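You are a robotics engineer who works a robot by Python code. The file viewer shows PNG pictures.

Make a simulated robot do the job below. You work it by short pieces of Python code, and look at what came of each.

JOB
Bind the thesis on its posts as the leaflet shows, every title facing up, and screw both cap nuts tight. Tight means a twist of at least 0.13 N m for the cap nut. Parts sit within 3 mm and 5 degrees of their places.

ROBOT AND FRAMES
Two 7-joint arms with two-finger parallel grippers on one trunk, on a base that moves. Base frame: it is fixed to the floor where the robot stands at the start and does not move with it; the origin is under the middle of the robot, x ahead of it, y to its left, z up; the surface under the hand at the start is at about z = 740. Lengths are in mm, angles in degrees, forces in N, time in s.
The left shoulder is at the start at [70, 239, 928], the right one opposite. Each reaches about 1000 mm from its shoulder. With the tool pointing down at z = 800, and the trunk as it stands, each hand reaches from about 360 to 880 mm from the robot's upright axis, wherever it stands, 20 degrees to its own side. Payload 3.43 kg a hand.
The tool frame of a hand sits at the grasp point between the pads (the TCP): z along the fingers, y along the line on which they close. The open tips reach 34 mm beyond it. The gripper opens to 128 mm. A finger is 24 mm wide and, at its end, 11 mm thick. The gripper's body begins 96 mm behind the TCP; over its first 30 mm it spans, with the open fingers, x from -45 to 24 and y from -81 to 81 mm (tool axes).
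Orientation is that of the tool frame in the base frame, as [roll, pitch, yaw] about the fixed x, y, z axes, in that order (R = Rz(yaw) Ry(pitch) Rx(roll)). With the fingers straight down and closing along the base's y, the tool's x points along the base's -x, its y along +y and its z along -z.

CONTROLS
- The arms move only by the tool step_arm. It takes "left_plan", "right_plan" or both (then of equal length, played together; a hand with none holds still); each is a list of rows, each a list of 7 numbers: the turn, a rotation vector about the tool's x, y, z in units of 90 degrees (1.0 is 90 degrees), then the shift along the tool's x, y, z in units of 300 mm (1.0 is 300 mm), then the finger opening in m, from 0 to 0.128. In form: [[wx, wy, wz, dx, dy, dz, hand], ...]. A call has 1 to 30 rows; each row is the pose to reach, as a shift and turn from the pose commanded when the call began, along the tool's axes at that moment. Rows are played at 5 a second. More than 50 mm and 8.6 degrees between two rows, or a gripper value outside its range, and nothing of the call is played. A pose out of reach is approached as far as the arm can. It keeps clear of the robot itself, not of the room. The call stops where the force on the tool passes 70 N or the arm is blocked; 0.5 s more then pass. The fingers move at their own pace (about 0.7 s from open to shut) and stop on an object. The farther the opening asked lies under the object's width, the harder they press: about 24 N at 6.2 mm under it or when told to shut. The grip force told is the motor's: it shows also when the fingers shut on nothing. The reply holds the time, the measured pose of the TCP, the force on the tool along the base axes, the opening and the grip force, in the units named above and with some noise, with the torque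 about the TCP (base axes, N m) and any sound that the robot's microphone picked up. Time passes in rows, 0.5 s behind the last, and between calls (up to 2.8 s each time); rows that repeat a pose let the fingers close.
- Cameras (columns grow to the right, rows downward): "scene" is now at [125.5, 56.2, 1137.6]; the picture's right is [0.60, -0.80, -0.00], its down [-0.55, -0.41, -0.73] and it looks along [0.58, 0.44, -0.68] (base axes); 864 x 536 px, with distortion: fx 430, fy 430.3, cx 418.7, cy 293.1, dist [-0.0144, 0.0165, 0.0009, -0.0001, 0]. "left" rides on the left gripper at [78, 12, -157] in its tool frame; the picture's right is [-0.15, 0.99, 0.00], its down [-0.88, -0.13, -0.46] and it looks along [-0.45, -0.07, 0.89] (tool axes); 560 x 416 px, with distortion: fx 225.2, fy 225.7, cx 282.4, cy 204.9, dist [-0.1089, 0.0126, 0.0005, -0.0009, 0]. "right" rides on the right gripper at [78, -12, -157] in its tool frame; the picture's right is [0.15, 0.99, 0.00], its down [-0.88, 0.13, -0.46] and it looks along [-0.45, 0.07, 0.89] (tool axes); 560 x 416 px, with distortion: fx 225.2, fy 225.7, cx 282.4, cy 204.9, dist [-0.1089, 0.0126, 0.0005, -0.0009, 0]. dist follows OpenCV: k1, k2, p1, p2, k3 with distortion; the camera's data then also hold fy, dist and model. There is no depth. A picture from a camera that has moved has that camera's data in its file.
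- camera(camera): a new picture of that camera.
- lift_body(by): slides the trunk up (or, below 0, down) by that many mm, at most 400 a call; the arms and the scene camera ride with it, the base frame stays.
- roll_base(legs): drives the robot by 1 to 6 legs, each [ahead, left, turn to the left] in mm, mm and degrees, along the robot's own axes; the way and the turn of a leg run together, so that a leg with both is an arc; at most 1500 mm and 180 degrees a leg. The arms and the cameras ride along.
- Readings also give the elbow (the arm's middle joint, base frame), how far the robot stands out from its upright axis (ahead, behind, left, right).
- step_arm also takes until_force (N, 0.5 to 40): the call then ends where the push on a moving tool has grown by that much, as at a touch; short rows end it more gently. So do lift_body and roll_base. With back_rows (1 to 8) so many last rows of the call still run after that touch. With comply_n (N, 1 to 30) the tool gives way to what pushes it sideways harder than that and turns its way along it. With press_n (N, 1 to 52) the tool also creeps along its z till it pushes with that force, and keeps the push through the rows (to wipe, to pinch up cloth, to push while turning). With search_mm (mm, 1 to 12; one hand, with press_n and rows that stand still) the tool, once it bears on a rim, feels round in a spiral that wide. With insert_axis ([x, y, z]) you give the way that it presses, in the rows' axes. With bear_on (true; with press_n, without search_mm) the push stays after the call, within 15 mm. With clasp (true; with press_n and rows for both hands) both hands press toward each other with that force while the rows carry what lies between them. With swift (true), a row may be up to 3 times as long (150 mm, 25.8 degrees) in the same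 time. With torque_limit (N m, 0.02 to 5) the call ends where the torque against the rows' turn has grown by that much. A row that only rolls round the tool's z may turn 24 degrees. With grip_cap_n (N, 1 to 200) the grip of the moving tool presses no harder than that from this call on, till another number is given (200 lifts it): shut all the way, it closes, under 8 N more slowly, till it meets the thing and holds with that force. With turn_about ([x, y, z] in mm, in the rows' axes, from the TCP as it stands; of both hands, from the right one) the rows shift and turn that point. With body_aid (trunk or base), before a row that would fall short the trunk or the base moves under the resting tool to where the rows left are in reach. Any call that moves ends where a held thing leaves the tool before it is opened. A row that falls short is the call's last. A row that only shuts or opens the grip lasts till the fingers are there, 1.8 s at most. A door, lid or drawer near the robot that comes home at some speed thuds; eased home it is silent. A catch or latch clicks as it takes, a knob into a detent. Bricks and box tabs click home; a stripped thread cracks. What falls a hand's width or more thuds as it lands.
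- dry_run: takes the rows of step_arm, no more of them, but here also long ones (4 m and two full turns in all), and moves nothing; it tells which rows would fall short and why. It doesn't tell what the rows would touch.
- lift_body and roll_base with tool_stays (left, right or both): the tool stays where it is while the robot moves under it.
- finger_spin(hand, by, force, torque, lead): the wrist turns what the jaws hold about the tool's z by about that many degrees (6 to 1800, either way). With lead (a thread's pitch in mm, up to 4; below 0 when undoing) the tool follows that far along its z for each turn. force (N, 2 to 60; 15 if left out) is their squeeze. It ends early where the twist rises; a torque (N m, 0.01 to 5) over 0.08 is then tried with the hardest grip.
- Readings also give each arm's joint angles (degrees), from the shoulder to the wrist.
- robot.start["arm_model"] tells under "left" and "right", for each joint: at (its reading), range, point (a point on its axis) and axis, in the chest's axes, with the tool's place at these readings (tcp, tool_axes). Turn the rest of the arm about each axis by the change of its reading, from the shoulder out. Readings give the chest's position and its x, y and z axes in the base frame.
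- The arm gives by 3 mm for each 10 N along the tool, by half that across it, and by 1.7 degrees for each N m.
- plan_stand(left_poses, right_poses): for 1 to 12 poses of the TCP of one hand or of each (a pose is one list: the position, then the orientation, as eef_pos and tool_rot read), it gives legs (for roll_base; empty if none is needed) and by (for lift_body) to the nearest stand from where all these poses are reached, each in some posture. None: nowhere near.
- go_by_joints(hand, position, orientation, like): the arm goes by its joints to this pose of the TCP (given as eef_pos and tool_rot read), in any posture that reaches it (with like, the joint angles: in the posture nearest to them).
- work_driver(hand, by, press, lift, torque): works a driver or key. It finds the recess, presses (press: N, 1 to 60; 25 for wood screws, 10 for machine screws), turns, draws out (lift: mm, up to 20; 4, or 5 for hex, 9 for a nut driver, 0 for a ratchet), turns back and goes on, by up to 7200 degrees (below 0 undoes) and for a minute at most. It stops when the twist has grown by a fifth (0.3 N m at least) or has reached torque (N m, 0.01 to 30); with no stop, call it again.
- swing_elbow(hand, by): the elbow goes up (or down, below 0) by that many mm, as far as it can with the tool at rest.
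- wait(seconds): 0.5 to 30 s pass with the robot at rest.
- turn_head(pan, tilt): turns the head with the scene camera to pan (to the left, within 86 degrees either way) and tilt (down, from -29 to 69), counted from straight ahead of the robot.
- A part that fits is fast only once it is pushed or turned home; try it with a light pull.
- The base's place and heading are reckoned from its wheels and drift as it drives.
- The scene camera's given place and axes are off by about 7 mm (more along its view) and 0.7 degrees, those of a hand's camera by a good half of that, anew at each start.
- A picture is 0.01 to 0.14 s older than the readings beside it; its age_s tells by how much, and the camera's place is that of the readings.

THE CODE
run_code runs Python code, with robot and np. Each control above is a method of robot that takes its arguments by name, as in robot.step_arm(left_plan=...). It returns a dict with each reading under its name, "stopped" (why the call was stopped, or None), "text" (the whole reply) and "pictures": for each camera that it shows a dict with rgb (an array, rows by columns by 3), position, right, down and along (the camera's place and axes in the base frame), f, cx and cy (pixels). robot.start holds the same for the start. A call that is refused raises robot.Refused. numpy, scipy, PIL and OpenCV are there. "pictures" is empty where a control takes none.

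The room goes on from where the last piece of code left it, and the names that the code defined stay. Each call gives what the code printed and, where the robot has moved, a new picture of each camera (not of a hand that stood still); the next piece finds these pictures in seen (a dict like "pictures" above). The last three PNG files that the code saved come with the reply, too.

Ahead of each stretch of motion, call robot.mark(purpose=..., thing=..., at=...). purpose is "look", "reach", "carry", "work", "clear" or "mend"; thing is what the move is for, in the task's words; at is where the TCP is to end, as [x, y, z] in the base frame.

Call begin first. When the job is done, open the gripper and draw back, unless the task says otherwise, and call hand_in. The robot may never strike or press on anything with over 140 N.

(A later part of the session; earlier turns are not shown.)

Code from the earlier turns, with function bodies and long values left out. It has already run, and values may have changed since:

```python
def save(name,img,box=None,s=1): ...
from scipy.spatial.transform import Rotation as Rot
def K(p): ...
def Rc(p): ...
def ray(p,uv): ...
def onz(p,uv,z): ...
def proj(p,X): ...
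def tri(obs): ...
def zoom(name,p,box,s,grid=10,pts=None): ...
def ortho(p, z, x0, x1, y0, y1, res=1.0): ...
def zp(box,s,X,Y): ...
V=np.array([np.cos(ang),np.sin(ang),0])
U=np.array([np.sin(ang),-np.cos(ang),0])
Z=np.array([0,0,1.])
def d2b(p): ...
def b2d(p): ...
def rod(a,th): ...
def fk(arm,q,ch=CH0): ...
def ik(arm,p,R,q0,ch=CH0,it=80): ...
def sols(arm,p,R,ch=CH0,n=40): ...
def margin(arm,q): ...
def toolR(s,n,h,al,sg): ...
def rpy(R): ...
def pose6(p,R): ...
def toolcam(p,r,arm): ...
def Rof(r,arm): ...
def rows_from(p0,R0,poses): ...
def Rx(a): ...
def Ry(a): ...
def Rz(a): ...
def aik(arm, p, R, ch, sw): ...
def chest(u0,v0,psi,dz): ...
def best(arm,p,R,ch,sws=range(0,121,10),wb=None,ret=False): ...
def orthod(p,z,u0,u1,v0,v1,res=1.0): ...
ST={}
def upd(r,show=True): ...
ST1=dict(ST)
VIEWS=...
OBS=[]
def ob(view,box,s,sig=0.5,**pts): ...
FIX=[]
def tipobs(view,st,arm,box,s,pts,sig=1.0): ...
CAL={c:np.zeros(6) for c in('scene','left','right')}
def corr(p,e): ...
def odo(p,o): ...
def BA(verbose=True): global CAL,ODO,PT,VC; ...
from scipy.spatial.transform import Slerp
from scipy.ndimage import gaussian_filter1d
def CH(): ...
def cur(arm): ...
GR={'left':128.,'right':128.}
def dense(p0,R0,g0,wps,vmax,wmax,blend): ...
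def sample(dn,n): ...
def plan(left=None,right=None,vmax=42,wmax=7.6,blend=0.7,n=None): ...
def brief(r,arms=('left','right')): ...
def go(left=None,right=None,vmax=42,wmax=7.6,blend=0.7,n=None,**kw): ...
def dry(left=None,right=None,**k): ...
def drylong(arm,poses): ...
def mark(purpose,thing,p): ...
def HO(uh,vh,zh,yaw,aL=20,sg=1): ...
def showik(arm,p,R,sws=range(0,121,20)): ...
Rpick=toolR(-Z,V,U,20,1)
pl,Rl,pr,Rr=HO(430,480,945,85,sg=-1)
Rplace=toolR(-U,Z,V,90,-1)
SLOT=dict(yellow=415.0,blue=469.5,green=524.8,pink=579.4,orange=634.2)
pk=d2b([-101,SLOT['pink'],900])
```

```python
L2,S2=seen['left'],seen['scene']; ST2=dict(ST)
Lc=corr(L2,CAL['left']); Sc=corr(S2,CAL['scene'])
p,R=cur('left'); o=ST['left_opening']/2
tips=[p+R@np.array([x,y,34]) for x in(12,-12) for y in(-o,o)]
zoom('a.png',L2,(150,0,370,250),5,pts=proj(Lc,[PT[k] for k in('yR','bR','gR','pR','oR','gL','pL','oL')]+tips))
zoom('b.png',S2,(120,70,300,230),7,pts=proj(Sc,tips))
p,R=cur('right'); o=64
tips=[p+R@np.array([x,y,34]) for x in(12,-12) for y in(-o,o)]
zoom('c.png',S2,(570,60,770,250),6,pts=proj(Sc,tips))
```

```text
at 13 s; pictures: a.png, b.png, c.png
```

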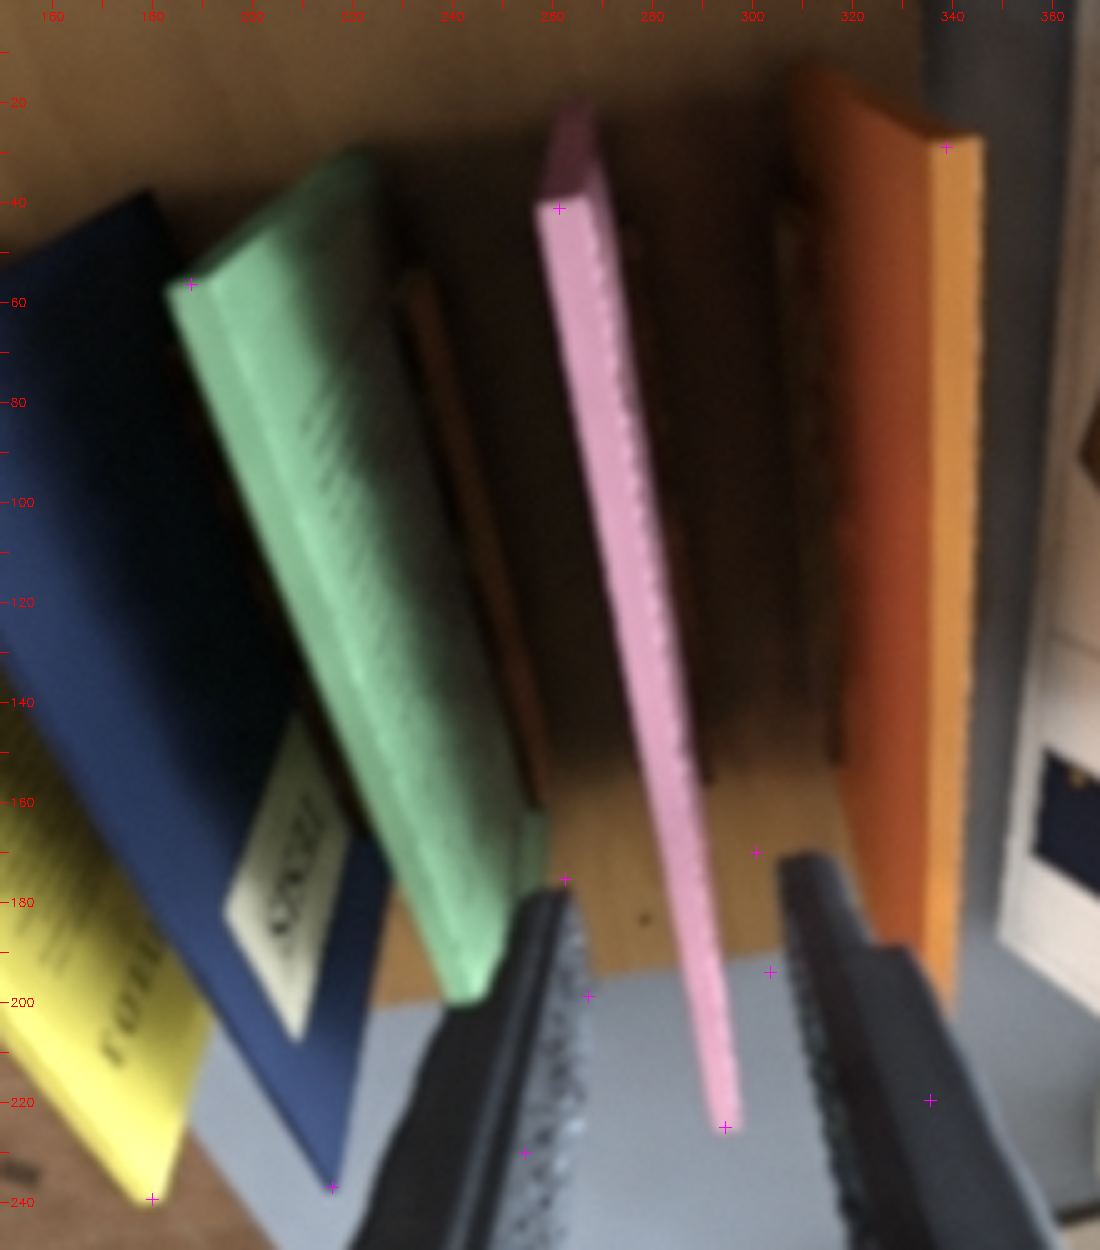

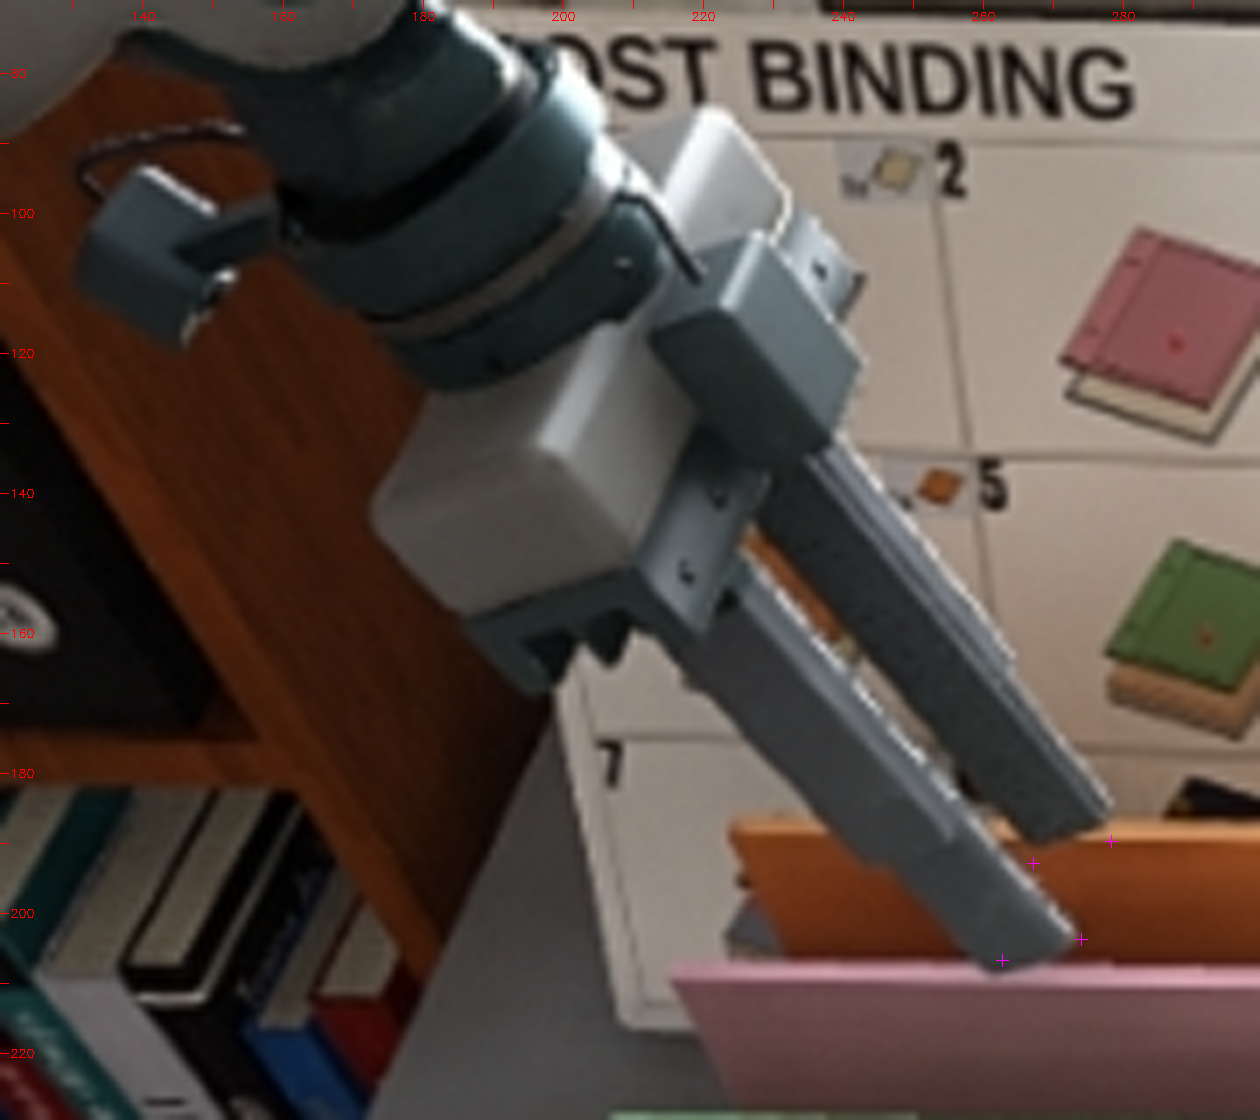

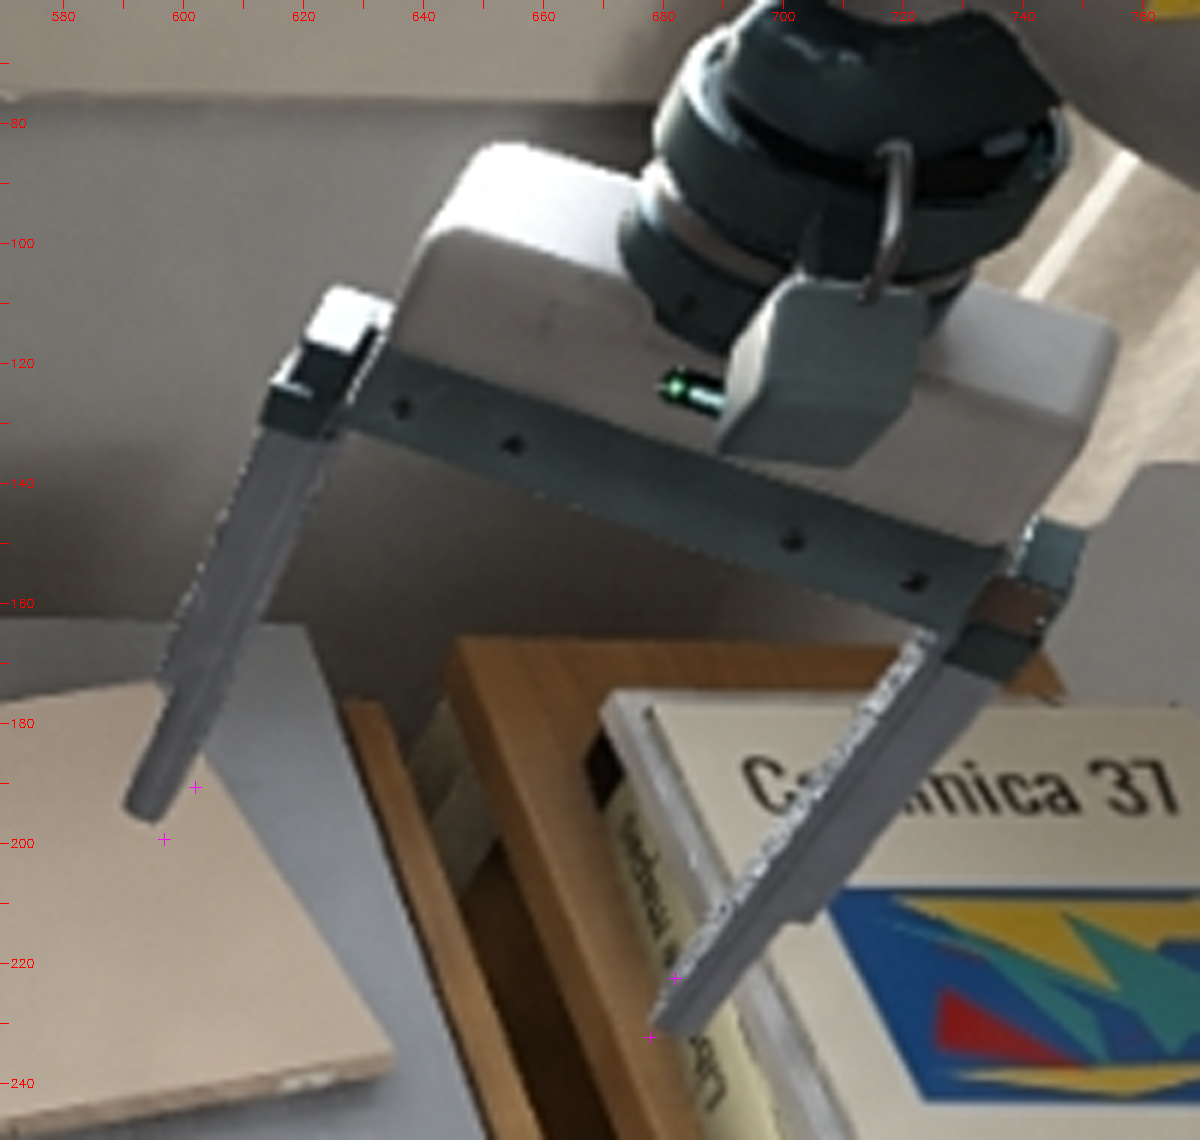

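```python
VIEWS['L2']=(L2,'left',1); VIEWS['S2']=(S2,'scene',1)
ob('L2',(150,0),5,yR=(151,1205),bR=(333,1194),gR=(462,1005),pR=(727,1134),gL=(185,284),pL=(561,200),oL=(955,138),pin=(646,920))
ob('S2',(120,70),7,pL=(672,975),oL=(731,829))
for o in [o for o in OBS if o[0]=='S1' and o[1][0]=='c']: pass
g=35/2+1.5
tipobs('L2',ST2,'left',(150,0),5,[((11,-g,33.5),(568,888)),((11,g,33.5),(778,856))],0.8)
g=65.5
tipobs('L1',ST1,'left',(0,0),2.6,[((11,-g,33.5),(555,481)),((11,g,33.5),(932,428))],0.8)
tipobs('R1',ST1,'right',(0,0),2.6,[((11,-g,33.5),(550,425)),((11,g,33.5),(935,481))],0.8)
tipobs('S2',ST2,'right',(570,60),6,[((11,g,33.5),(155,822)),((11,-g,33.5),(652,1030))],0.8)
g=19
tipobs('S2',ST2,'left',(120,70),7,[((11,g,33.5),(1035,843)),((-11,g,33.5),(1112,820))],0.8)
def gray(p): return p['rgb'].astype(np.float32)
from scipy.ndimage import map_coordinates
def edgefit(p,a,b,w=2.0,n=25,chan=(.3,.5,.2),sign=0,lo=.1,hi=.9):
    # sub-pixel points of an edge that runs near the 3D segment a-b
    I=gray(p)@np.array(chan,np.float32); ts=np.linspace(lo,hi,n)[:,None]
    uv=proj(p,a+(b-a)*ts); d=proj(p,a+(b-a)*(ts+.01))-uv; d/=np.linalg.norm(d,axis=1)[:,None]; nr=np.c_[-d[:,1],d[:,0]]
    ss=np.arange(-w,w+.01,.1); out=[]
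    for q,m,t in zip(uv,nr,d):
        pr_=np.mean([map_coordinates(I,((q+k*t)+ss[:,None]*m)[:,::-1].T,order=3,prefilter=False,mode='nearest') for k in(-1,0,1)],0)
        g=np.gradient(pr_); g=abs(g) if sign==0 else sign*g; i=g.argmax()
        if 0<i<len(ss)-1: out.append(np.r_[q+ss[i]*m,g[i]*10])
    return np.array(out)
def linefit(p,uv):
    d=ray(p,uv[:,:2]); w=np.ones(len(d))
    for _ in range(6):
        n=np.linalg.svd(d*w[:,None])[2][-1]; e=abs(d@n)*p['f']; w=1/np.sqrt(1+(e/.2)**4)
    return n
def quad(p,C,**k):
    ns=[linefit(p,edgefit(p,C[i],C[(i+1)%4],**k)) for i in range(4)]; out=[]
    for i in range(4):
        d=np.cross(ns[i-1],ns[i]); d*=np.sign(d@p['along']); out.append(proj(p,p['position']+d*1000)[0])
    return np.array(out)
CC=np.array([PT[k] for k in('c0','c1','c2','c3')])
VC['S2']=corr(S2,CAL['scene'])
for v in('S0','R0','S1','R1','S2'):
    q=quad(VC[v],CC,sign=1); print(v,(q-proj(VC[v],CC)).ravel())
    OBS[:]=[o for o in OBS if not(o[0]==v and o[1] in('c0','c1','c2','c3'))]+[(v,'c%d'%i,tuple(q[i]),0.3) for i in range(4)]
BA()
```

```text
S0 [-0.16 -0.04 -0.29 -0.14  0.14  0.24 -0.12  0.33]
R0 [-0.08 -0.12 -0.23  0.06 -0.24 -0.35 -0.1  -0.52]
S1 [-0.14 -0.29  0.02 -0.12  0.02  0.17 -0.22  0.25]
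R1 [-0.17  0.25 -0.34  0.13  0.06 -0.11  0.17 -0.15]
S2 [-0.26 -0.19 -0.14 -0.16 -0.16  0.41 -0.46  0.05]
rms 3.6860503458721463 max 59.42993919138701
{'scene': array([ 0.29,  1.6 , -5.33, -0.03, -0.1 , -0.34]), 'left': array([-3.37, -1.06, -0.04, -0.16, -0.22, -0.08]), 'right': array([-1.  ,  0.04,  7.93,  0.09, -0.32, -0.22])} [0.28 1.96 0.12]
B1 [ 95.99 385.61 746.99] [0.7 0.7 1. ]
B2 [ 93.26 663.87 747.11] [0.8 0.9 1. ]
bR [ 13.34 468.21 902.33] [0.6 0.6 0.8]
c0 [472.73 543.46 743.94] [0.9 0.7 1.1]
c1 [616.97 543.72 743.87] [1.1 0.8 1.1]
c2 [617.27 339.75 743.84] [1.  0.8 1.1]
c3 [473.34 339.59 743.91] [0.9 0.7 1.1]
ff [481.33 496.78 743.96] [1.  0.8 1.1]
fn [481.35 386.46 743.91] [1.1 0.8 1.1]
gL [-199.98  522.03  900.22] [0.7 0.6 0.8]
gR [ 10.83 523.08 899.87] [0.6 0.6 0.8]
n1 [ 60.5  489.39 760.96] [0.7 0.7 1.1]
oL [-200.87  632.23  899.87] [0.6 0.7 0.8]
oR [ 10.3  633.19 899.78] [0.7 0.7 0.8]
pL [-200.4   577.15  899.9 ] [0.6 0.6 0.8]
pR [ 10.93 578.3  900.06] [0.6 0.6 0.8]
pin [ 65.   554.14 751.38] [0.7 0.7 1. ]
tf [481.3  496.   784.33] [0.9 0.7 1.1]
tn [481.61 386.4  784.29] [0.9 0.7 1.1]
yR [ 12.05 413.75 900.09] [0.6 0.7 0.8]
at 13 s; pictures: none, as the robot has not moved
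```

```python
for v,X,uv,s in FIX: print(v,proj(VC[v],X)[0]-uv)
for v,k,uv,s in OBS:
    if k in PT:
        e=proj(VC[v],PT[k])[0]-uv
        if abs(e).max()>0.9: print(v,k,e)
print(ST1['left_eef_pos'],ST1['right_eef_pos'],ST2['right_eef_pos'])
```

```text
L2 [-0.29  0.61]
L2 [-0.08  1.14]
L1 [ 1.03 -0.57]
L1 [-0.66 -0.43]
R1 [-0.39  0.21]
R1 [0.01 0.3 ]
S2 [0.12 0.44]
S2 [ 0.1  -0.47]
S2 [-0.28  0.51]
S2 [-1.09  0.93]
L2 bR [-0.27 -0.92]
L2 gR [12.21 29.71]
L2 pR [-0.27 -0.96]
[319.1, 466.1, 1019.0] [727.5, 68.9, 1021.1] [727.4, 68.8, 1021.3]
at 13 s; pictures: none, as the robot has not moved
```

```python
OBS[:]=[o for o in OBS if not(o[0]=='L2' and o[1]=='gR')]
BA()
ra=np.radians(0.28); Ur=np.cos(ra)*U+np.sin(ra)*V; Vr=np.cross(Z,Ur)
Rpick=toolR(-Z,Vr,Ur,20,1)
MID=dict(pink=(PT['pL']+PT['pR'])/2,green=(PT['gL']+PT['gR'])/2,orange=(PT['oL']+PT['oR'])/2,yellow=PT['yR']-105.5*Ur,blue=PT['bR']-107.5*Ur)
def pickpos(n): return MID[n]-6*Ur-2*Z
pk=pickpos('pink')
r=go(left=[(pk,Rpick,36)],vmax=30)
def grip(arm,g,**kw):
    r=upd(robot.step_arm(**{arm+'_plan':[[0,0,0,0,0,0,g/1000]]},**kw),False); GR[arm]=g; brief(r); return r
if not r['stopped']: r=grip('left',0)
GP={'pink':cur('left')}
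```

```text
rms 0.5044929448622522 max 1.9783835419527387
{'scene': array([ 0.17,  1.23, -5.35, -0.05, -0.09, -0.33]), 'left': array([-3.25, -0.99,  0.31, -0.14, -0.26, -0.07]), 'right': array([-0.98,  0.1 ,  7.85,  0.11, -0.32, -0.21])} [0.32 1.9  0.12]
B1 [ 96.   385.66 747.22] [0.7 0.7 1. ]
B2 [ 93.35 663.76 747.34] [0.8 0.9 1. ]
bR [ 13.35 468.32 902.44] [0.6 0.6 0.8]
c0 [472.69 543.31 744.16] [0.9 0.7 1.1]
c1 [616.88 543.53 744.09] [1.1 0.8 1.1]
c2 [617.17 339.64 744.07] [1.  0.8 1.1]
c3 [473.27 339.52 744.15] [0.9 0.7 1.1]
ff [481.28 496.65 744.19] [1.  0.8 1.1]
fn [481.29 386.38 744.14] [1.1 0.8 1.1]
gL [-199.84  522.18  900.43] [0.7 0.6 0.8]
gR [ 11.17 523.6  900.18] [0.6 0.6 0.8]
n1 [ 60.55 489.39 761.21] [0.7 0.7 1.1]
oL [-200.62  632.08  900.12] [0.6 0.7 0.8]
oR [ 10.39 633.17 899.99] [0.7 0.7 0.8]
pL [-200.21  577.16  900.13] [0.6 0.6 0.8]
pR [ 10.95 578.25 900.26] [0.6 0.6 0.8]
pin [ 65.01 554.08 751.53] [0.7 0.7 1. ]
tf [481.26 495.89 784.55] [0.9 0.7 1.1]
tn [481.56 386.32 784.51] [0.9 0.7 1.1]
yR [ 12.04 413.89 900.27] [0.6 0.7 0.8]
left joints allow a turn about the tool's z of : [110.0, -230.0]
left t 14.5 uvz [-100.    580.16  896.3 ] F [ 0.5 -1.   0.1] M [0.02 0.01 0.03] open 35.0 0.0 q [ 110.   92. -135.   99.  104.  -54.  -59.] elb [-356.  321. 1263.]
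chest z 1280.1
  err left [ 0.63  2.49 -1.9 ] [-0.19 -0.3   0.15]
left_mean force : [-0.62, -0.54, 0.38]
right_mean force : [-0.02, 0.29, 0.03]
left joints allow a turn about the tool's z of : [110.0, -230.0]
left t 15.0 uvz [-100.98  578.99  896.4 ] F [-0.6 -0.7  0.7] M [-0.11 -0.04 -0.07] open 6.7 24.5 q [ 110.   91. -135.   99.  104.  -54.  -59.] elb [-355.  325. 1265.]
right t 15.0 uvz [ 523.78  508.77 1021.6 ] F [-0.6 -0.  -1.1] M [ 0.   -0.04  0.02] open 128.0 0.0 q [  87.    6.  -88.   64.  -93.   90. -122.] elb [ 640.  188. 1260.]
chest z 1280.1
at 15 s; pictures: scene, left
```

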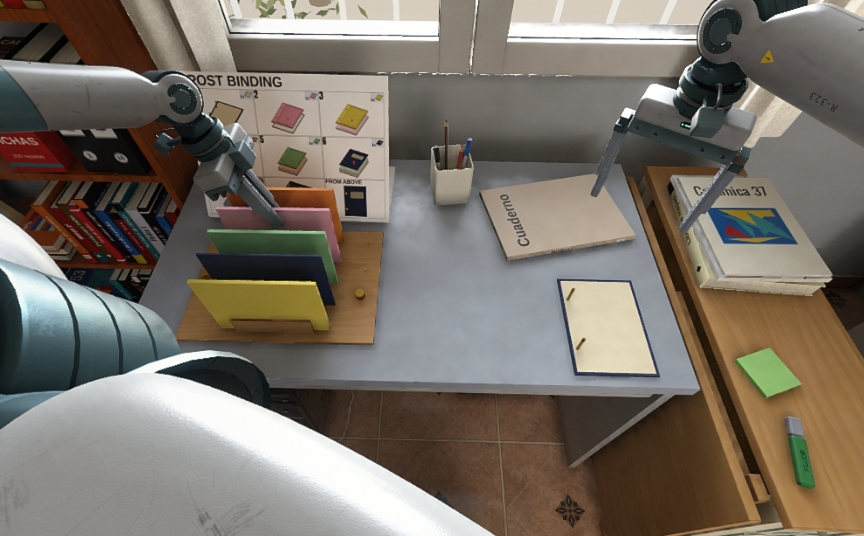

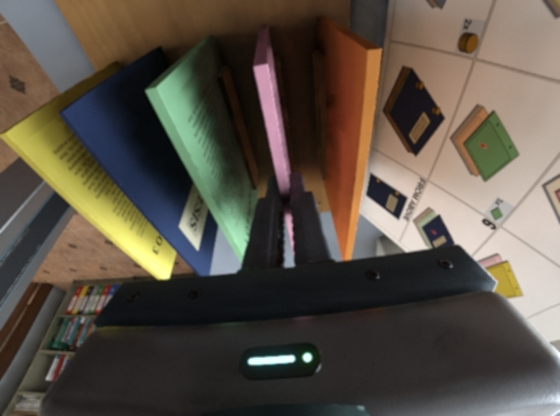

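```python
r=robot.camera(camera='left'); print(r['text'])
pl,Rl,pr,Rr=HO(430,480,945,85,sg=-1)
ppre=pr-60*Rr[:,2]
q0=np.array(ST['right_joint angles']); o=aik('right',ppre,Rr,CH(),65); q1=np.r_[o[0][0],o[1],o[2][0]]
print(q1)
for t in np.linspace(0,1,9):
    a=fk('right',q0+(q1-q0)*t,CH()); print(b2d(a[0]).round(),b2d(a[1][:,2]),b2d(a[2][3]).round())
```

```text
taken
[ 33.2   31.22 -94.98 119.92 -61.17 -66.29 -86.19]
[ 523.  506. 1023.] [ 0.  0. -1.] [ 641.  190. 1260.]
[453. 515. 959.] [-0.27  0.16 -0.95] [ 658.  171. 1209.]
[384. 509. 925.] [-0.52  0.3  -0.8 ] [ 671.  147. 1161.]
[328. 494. 917.] [-0.7   0.43 -0.57] [ 680.  117. 1115.]
[297. 473. 926.] [-0.76  0.57 -0.32] [ 685.   82. 1072.]
[295. 448. 940.] [-0.68  0.73 -0.09] [ 688.   43. 1035.]
[320. 418. 946.] [-0.49  0.87  0.06] [ 688.   -1. 1003.]
[364. 376. 936.] [-0.22  0.97  0.09] [685. -47. 977.]
[416. 315. 912.] [0.09 1.   0.  ] [681. -95. 958.]
at 15 s; pictures: none, as the robot has not moved
```

```python
mark('reach','pink chapter',ppre)
try:
    r=upd(robot.go_by_joints(hand='right',position=[float(x) for x in ppre],orientation=[float(x) for x in rpy(Rr)],like=[float(x) for x in q1]),False); brief(r)
except robot.Refused as e: print('refused',e)
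```

```text
left t 20.5 uvz [-101.04  579.07  896.4 ] F [-0.2 -2.2  0.2] M [-0.14 -0.01 -0.07] open 6.7 24.1 q [ 110.   91. -135.   98.  105.  -54.  -59.] elb [-356.  324. 1264.]
right t 20.5 uvz [416.64 313.43 908.9 ] F [-0.3  0.2 -0.2] M [0.02 0.03 0.01] open 128.0 0.0 q [ 31.  32. -92. 120. -61. -64. -88.] elb [ 679. -110.  952.]
chest z 1279.8
at 20 s; pictures: scene, right
```

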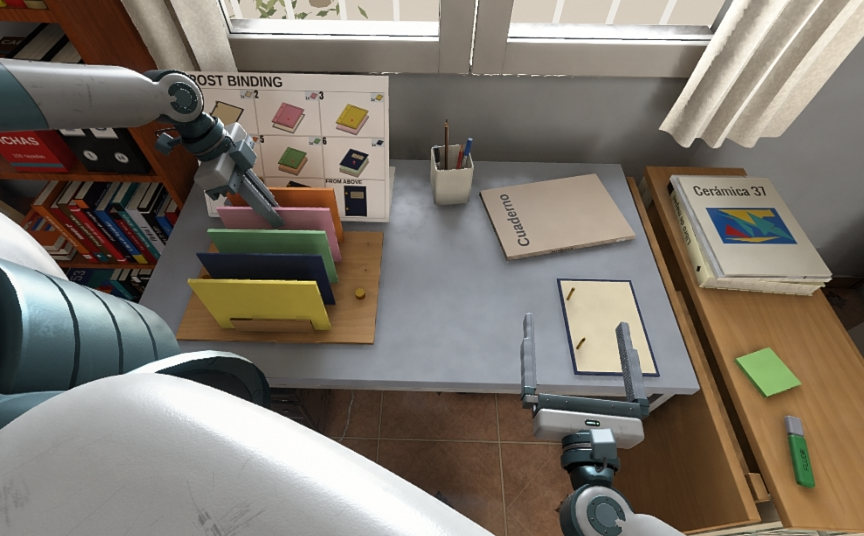

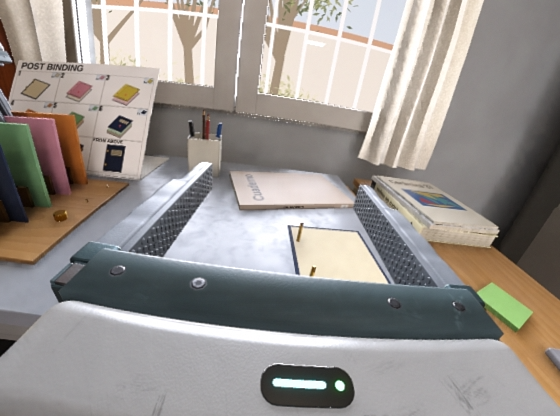

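```python
R3,S3=seen['right'],seen['scene']; ST3=dict(ST)
CMD={a:cur(a) for a in('left','right')}
def plan(left=None,right=None,vmax=42,wmax=7.6,blend=0.7,n=None):
    dn={a:dense(*CMD[a],GR[a],w,vmax,wmax,blend) for a,w in(('left',left),('right',right)) if w}
    n=n or int(np.ceil(max(d[0] for d in dn.values())+2.5))
    ps={a:sample(d,n) for a,d in dn.items()}
    return {a+'_plan':rows_from(*CMD[a],q) for a,q in ps.items()},ps
def go(left=None,right=None,vmax=42,wmax=7.6,blend=0.7,n=None,**kw):
    pl,ps=plan(left,right,vmax,wmax,blend,n)
    r=upd(robot.step_arm(**pl,**kw),False)
    brief(r,list(ps))
    for a in ps:
        GR[a]=ps[a][-1][2]; p,R=cur(a)
        print('  err',a,b2d(p-ps[a][-1][0]),b2d(np.degrees(Rot.from_matrix(R@ps[a][-1][1].T).as_rotvec())))
        CMD[a]=cur(a) if r['stopped'] else ps[a][-1][:2]
    return r
def carrypath():
    p,R=CMD['left']; d=b2d(p)
    w=[(p+58*Z,R,0,22),(p+62*Z+250*Ur,R,0)]
    if d[1]<500: w.append((d2b([290,485,952]),toolR(-Z,np.cross(Z,Rz(.7)@U),Rz(.7)@U,20,1),0))
    return w+[(pl,Rl,0)]
dry(left=carrypath())
mark('carry','pink chapter',pl)
r=go(left=carrypath())
```

```text
23 rows: every row is in reach
STOPPED: stopped in row 12 (left hand): the held thing left the tool; the commanded pose is now the measured one
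left joints allow a turn about the tool's z of : [160.0, -180.0]
stopped in row 12 (left hand) : the held thing left the tool; the commanded pose is now the measured one
left t 23.3 uvz [170.8  569.24 956.7 ] F [-0.1 -0.6  0.2] M [-0.    0.05 -0.01] open 0.0 18.8 q [ 102.   64. -122.  111.   89.  -48.   -7.] elb [-209.  457. 1307.]
chest z 1280.5
  err left [-258.67   95.21   13.7 ] [  0.3   -0.   -78.13]
at 23 s; pictures: scene, right, left
```

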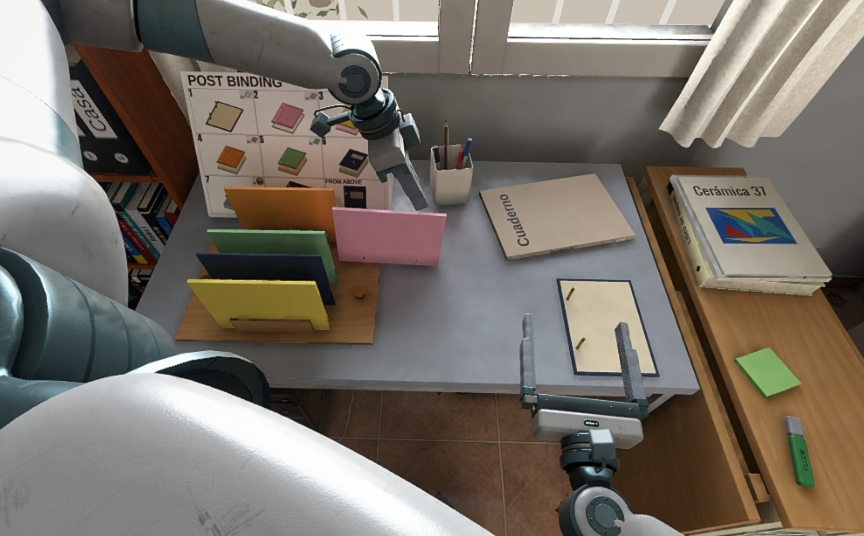

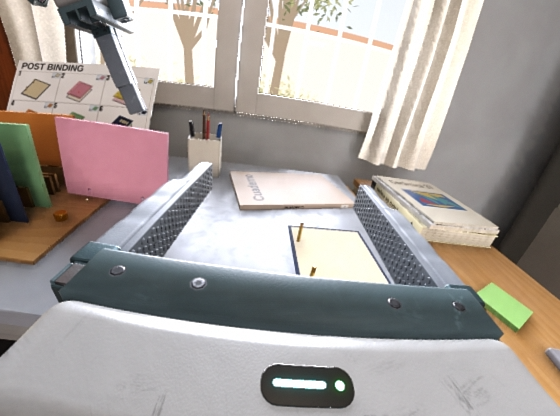

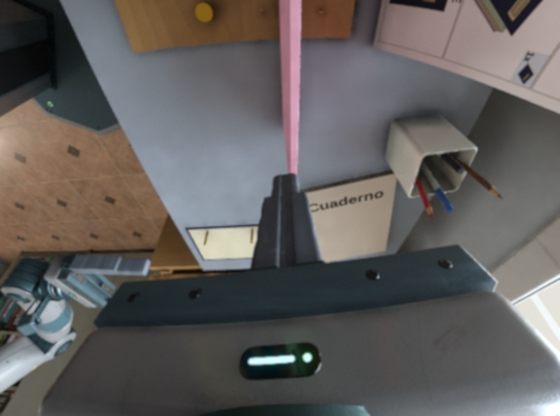

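```python
print(r['text'])
L4,S4,R4=[robot.camera(camera=c)['pictures'][c] for c in('left','scene','right')]; ST4=dict(ST)
zoom('a.png',S4,(290,150,480,310),7)
zoom('b.png',R4,(0,60,200,240),6)
zoom('c.png',L4,(180,0,380,200),5)
```

```text
clock: 23.3
left_eef_pos: [489.8, 336.6, 956.7]
left_tool_rot: [179.8, 20.2, 148.0]
left_force: [-0.4, -0.4, 0.2]
left_moment: [0.03, 0.04, -0.01]
left_opening: 0.0
left_finger_force: 18.8
left_joint angles: [102.1, 64.1, -122.5, 110.9, 89.4, -47.8, -6.8]
left_elbow: [124.0, 487.2, 1307.0]
right_eef_pos: [520.7, -16.4, 909.1]
right_tool_rot: [132.4, -89.7, 93.9]
right_force: [0.0, 0.2, 0.3]
right_moment: [0.01, 0.02, 0.0]
right_opening: 128.0
right_finger_force: 0.1
right_joint angles: [30.8, 31.6, -92.3, 120.3, -61.4, -64.0, -87.9]
right_elbow: [459.9, -511.0, 952.1]
left joints allow a turn about the tool's z of: [160.0, -180.0]
trunk travel left (down, up): [-761.0, 179.0]
robot x, y, heading: [62.9, -188.9, 19.4]
stands out: [620.0, 299.0, 698.0, 502.0]
chest position: [67.7, -183.3, 1280.5]
chest axes: [[0.9428, 0.3334, -0.0029], [-0.3334, 0.9428, -0.0012], [0.0024, 0.0021, 1.0]]
head pan, tilt: [33.0, 56.0]
stopped in row 12 (left hand): the held thing left the tool; the commanded pose is now the measured one
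at 24 s; pictures: a.png, b.png, c.png
```

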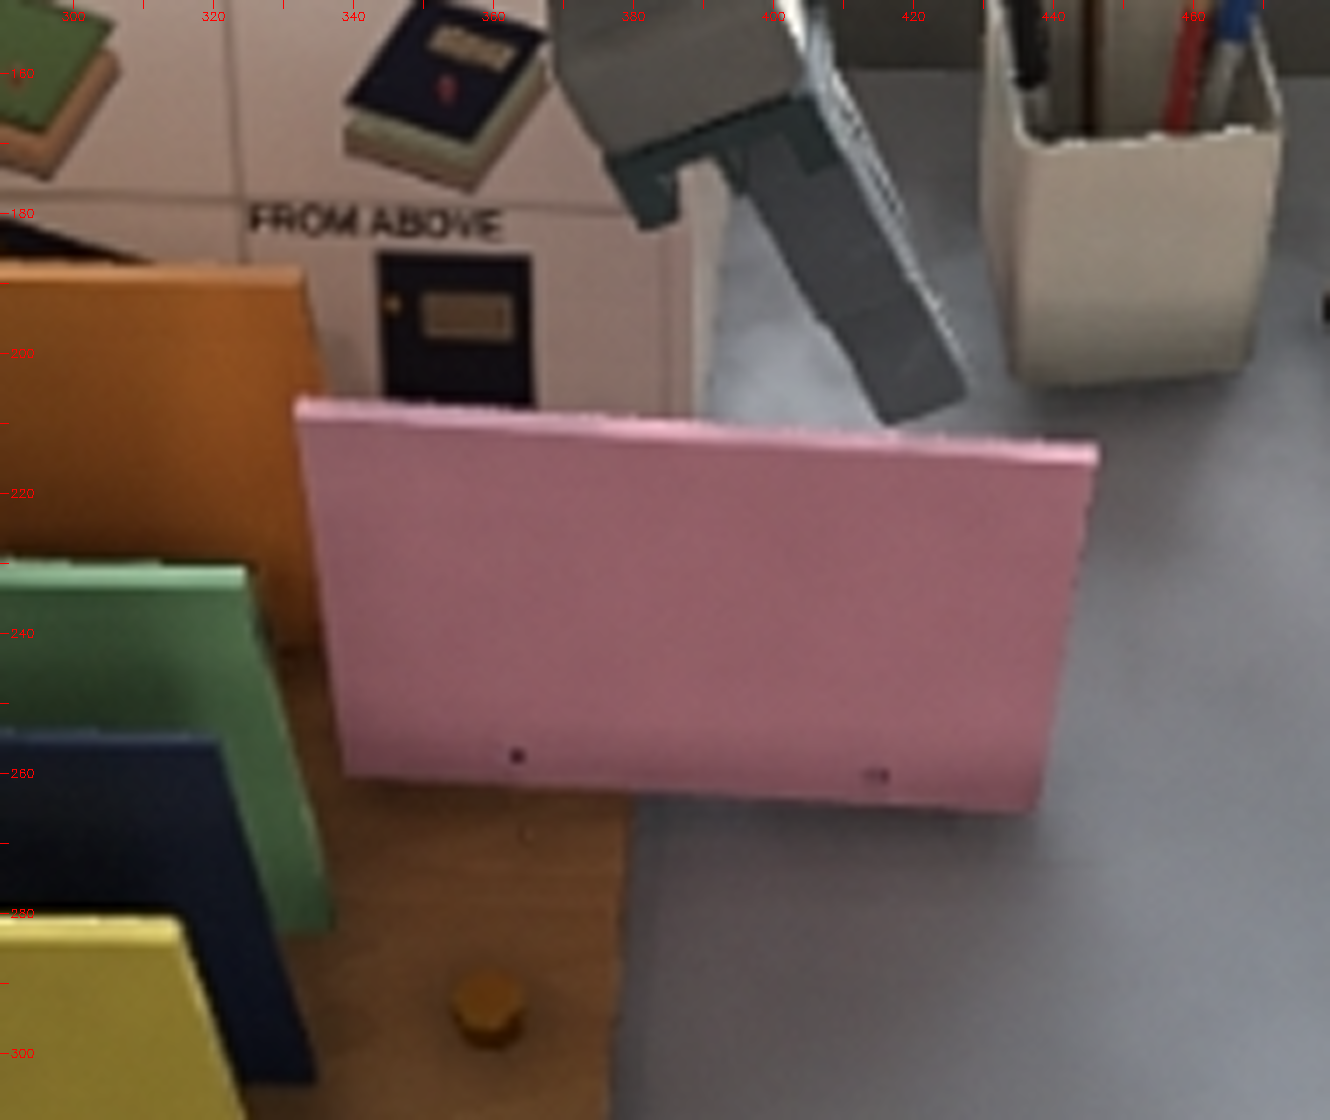

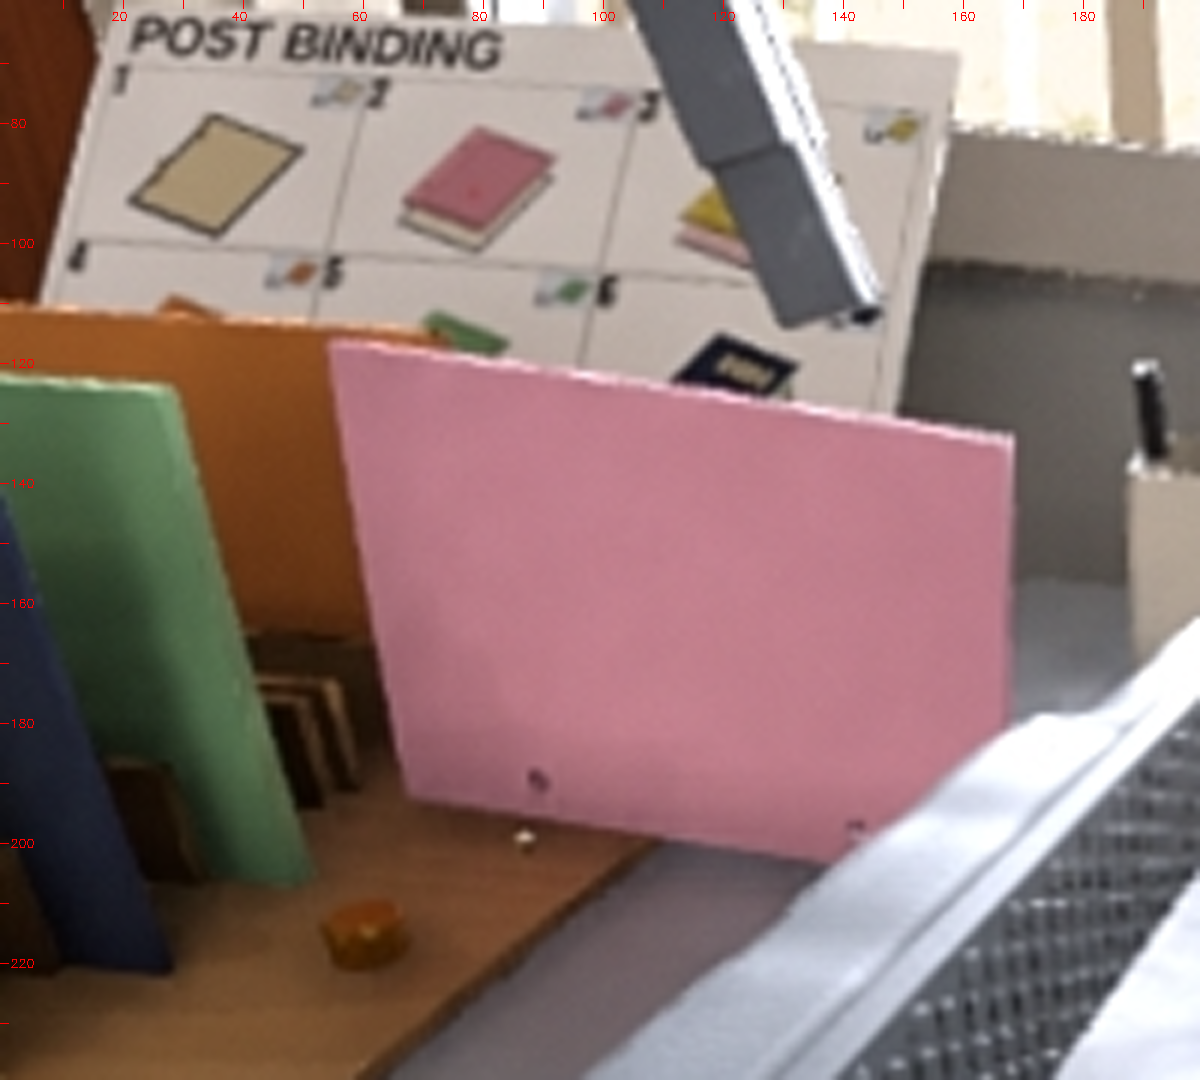

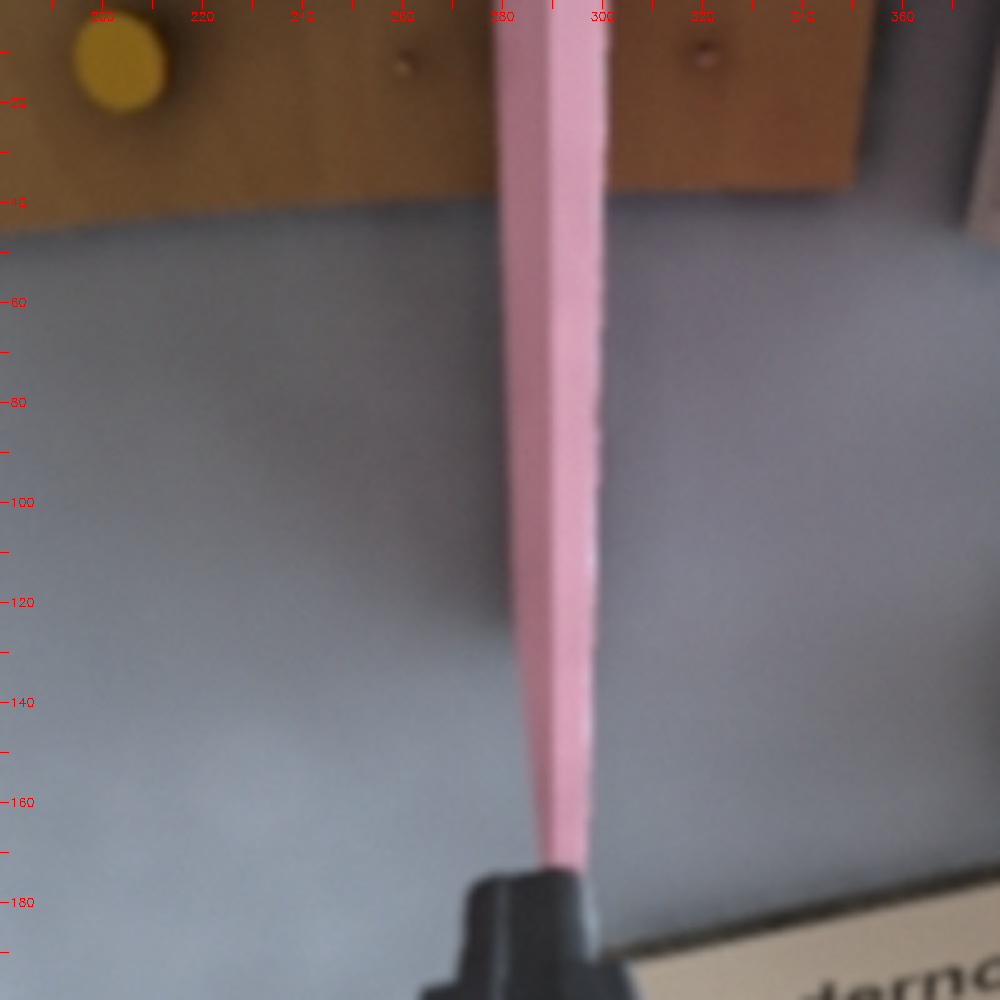

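```python
def C_(p,c): return corr(p,CAL[c])
s4,r4,l4=C_(S4,'scene'),C_(R4,'right'),C_(L4,'left')
Q={}
for n,a,b in [('TL',(296,407),(332,341)),('TR',(1099,455),(1013,437)),('BL',(343,776),(406,797)),('h1',(518,756),(539,780)),('h2',(877,776),(857,829)),('nut',(489,1003),(364,920))]:
    X,e=tri([(s4,zp((290,150),7,*a)),(r4,zp((0,60),6,*b))]); Q[n]=X; print(n,b2d(X),e)
print(np.linalg.norm(Q['TL']-Q['TR']),np.linalg.norm(Q['h1']-Q['h2']))
for q,z in(((579,5),898),((567,860),893)): print(b2d(onz(l4,zp((180,0),5,*q),z)))
print('thick',b2d(onz(l4,[zp((180,0),5,549,10),zp((180,0),5,608,10)],898)))
```

```text
TL [ 17.73 579.7  905.81] [1.2, 1.2]
TR [229.86 579.85 893.86] [1.5, 1.5]
BL [  7.42 576.06 753.9 ] [1.6, 1.6]
h1 [ 62.06 574.02 767.19] [1.0, 1.0]
h2 [169.99 576.03 759.16] [1.4, 1.4]
nut [ 61.6  490.37 760.38] [1.7, 1.7]
212.4734161601598 108.24485784949472
[[ 47.87 578.95 898.  ]]
[[189.91 578.86 893.  ]]
thick [[ 48.36 575.18 898.  ]
 [ 48.45 582.6  898.  ]]
at 24 s; pictures: none, as the robot has not moved
```

```python
ta=np.radians(3.1); hp=np.cos(ta)*U-np.sin(ta)*Z; sp=-(np.cos(ta)*Z+np.sin(ta)*U)
mid=d2b([123.5,579.0,898.5]); DEP=18
Rg=toolR(sp,V,hp,20,1); pg=mid-3*hp+DEP*sp
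mark('mend','pink chapter',pg)
r=go(left=[(pg-68*sp,Rg,44,16),(pg,Rg,44,22)],blend=0.5)
```

```text
left joints allow a turn about the tool's z of : [150.0, -190.0]
left t 25.8 uvz [119.52 579.07 882.2 ] F [1.  0.3 0.5] M [ 0.02 -0.04 -0.02] open 44.3 0.0 q [  93.   66. -122.  104.   91.  -46.  -23.] elb [-218.  454. 1270.]
chest z 1278.6
  err left [-0.01  0.07  1.51] [-0.   0.2 -0. ]
at 26 s; pictures: scene, right, left
```

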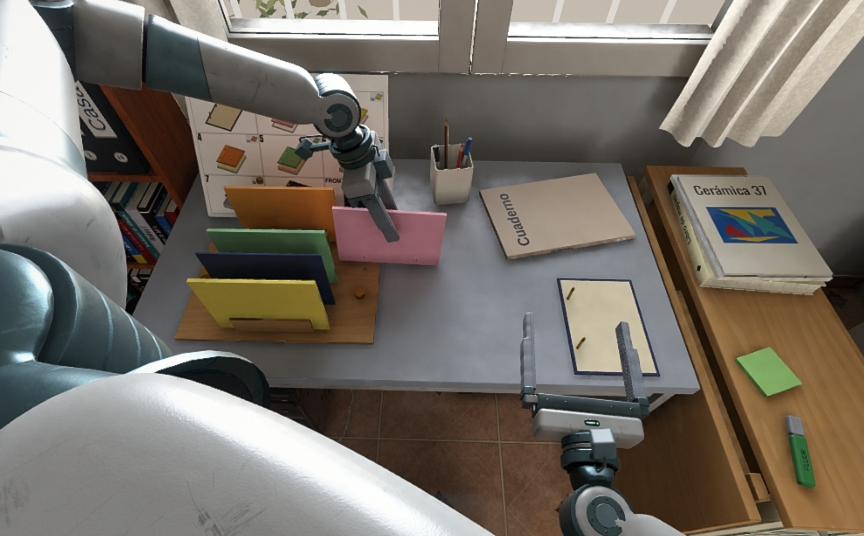

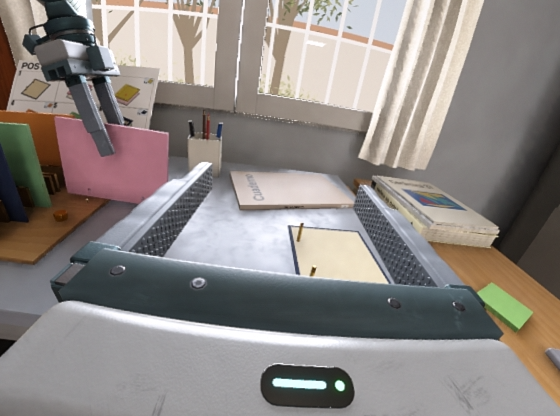

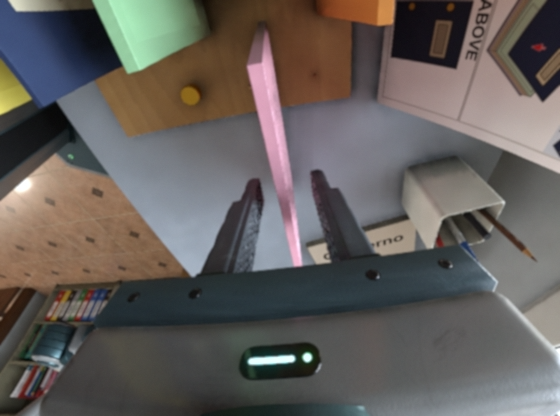

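```python
r=grip('left',0)
La=robot.camera(camera='left')['pictures']['left']
Rup=toolR(-Z,V,U,20,1)
r=go(left=[(pg+25*Z+25*U,Rup,0,15)])
Lb=r['pictures'].get('left') or robot.camera(camera='left')['pictures']['left']
r=upd(robot.wait(seconds=1.0),False); brief(r)
Lc=robot.camera(camera='left')['pictures']['left']
save('a.png',np.hstack([p['rgb'][0:220,230:320] for p in(La,Lb,Lc)]),None,5)
```

```text
left_mean force : [-0.17, -0.11, 0.04]
right_mean force : [-0.02, 0.1, -0.06]
left joints allow a turn about the tool's z of : [150.0, -190.0]
left t 26.6 uvz [119.34 579.31 881.9 ] F [ 0.2 -0.6 -0.8] M [ 0.    0.   -0.04] open 6.7 23.6 q [  93.   66. -121.  104.   91.  -46.  -23.] elb [-218.  454. 1270.]
right t 26.6 uvz [416.47 313.8  908.9 ] F [ 0.4 -0.5  0.2] M [ 0.05  0.   -0.01] open 128.0 0.0 q [ 31.  32. -92. 121. -61. -64. -88.] elb [ 677. -114.  949.]
chest z 1278.6
left joints allow a turn about the tool's z of : [150.0, -190.0]
left t 28.0 uvz [144.49 579.78 905.4 ] F [ 0.4 -0.5 -1.6] M [0. 0. 0.] open 6.7 23.8 q [  94.   66. -119.  105.   92.  -46.  -22.] elb [-215.  452. 1278.]
chest z 1278.6
  err left [-0.04  0.78 -0.29] [-0.19  0.3   0.13]
left_mean force : [0.03, -0.06, -1.71]
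right_mean force : [-0.18, -0.12, -0.12]
left t 29.0 uvz [144.56 579.7  905.4 ] F [ 0.2  0.2 -1.2] M [-0.01 -0.01 -0.04] open 6.7 24.4 q [  94.   66. -119.  105.   92.  -46.  -22.] elb [-215.  452. 1278.]
right t 29.0 uvz [416.39 313.74 909.  ] F [-0.5 -0.2 -0.8] M [0.03 0.04 0.03] open 128.0 0.2 q [ 31.  32. -92. 121. -61. -64. -88.] elb [ 677. -114.  949.]
chest z 1278.6
at 29 s; pictures: scene, left, a.png
```

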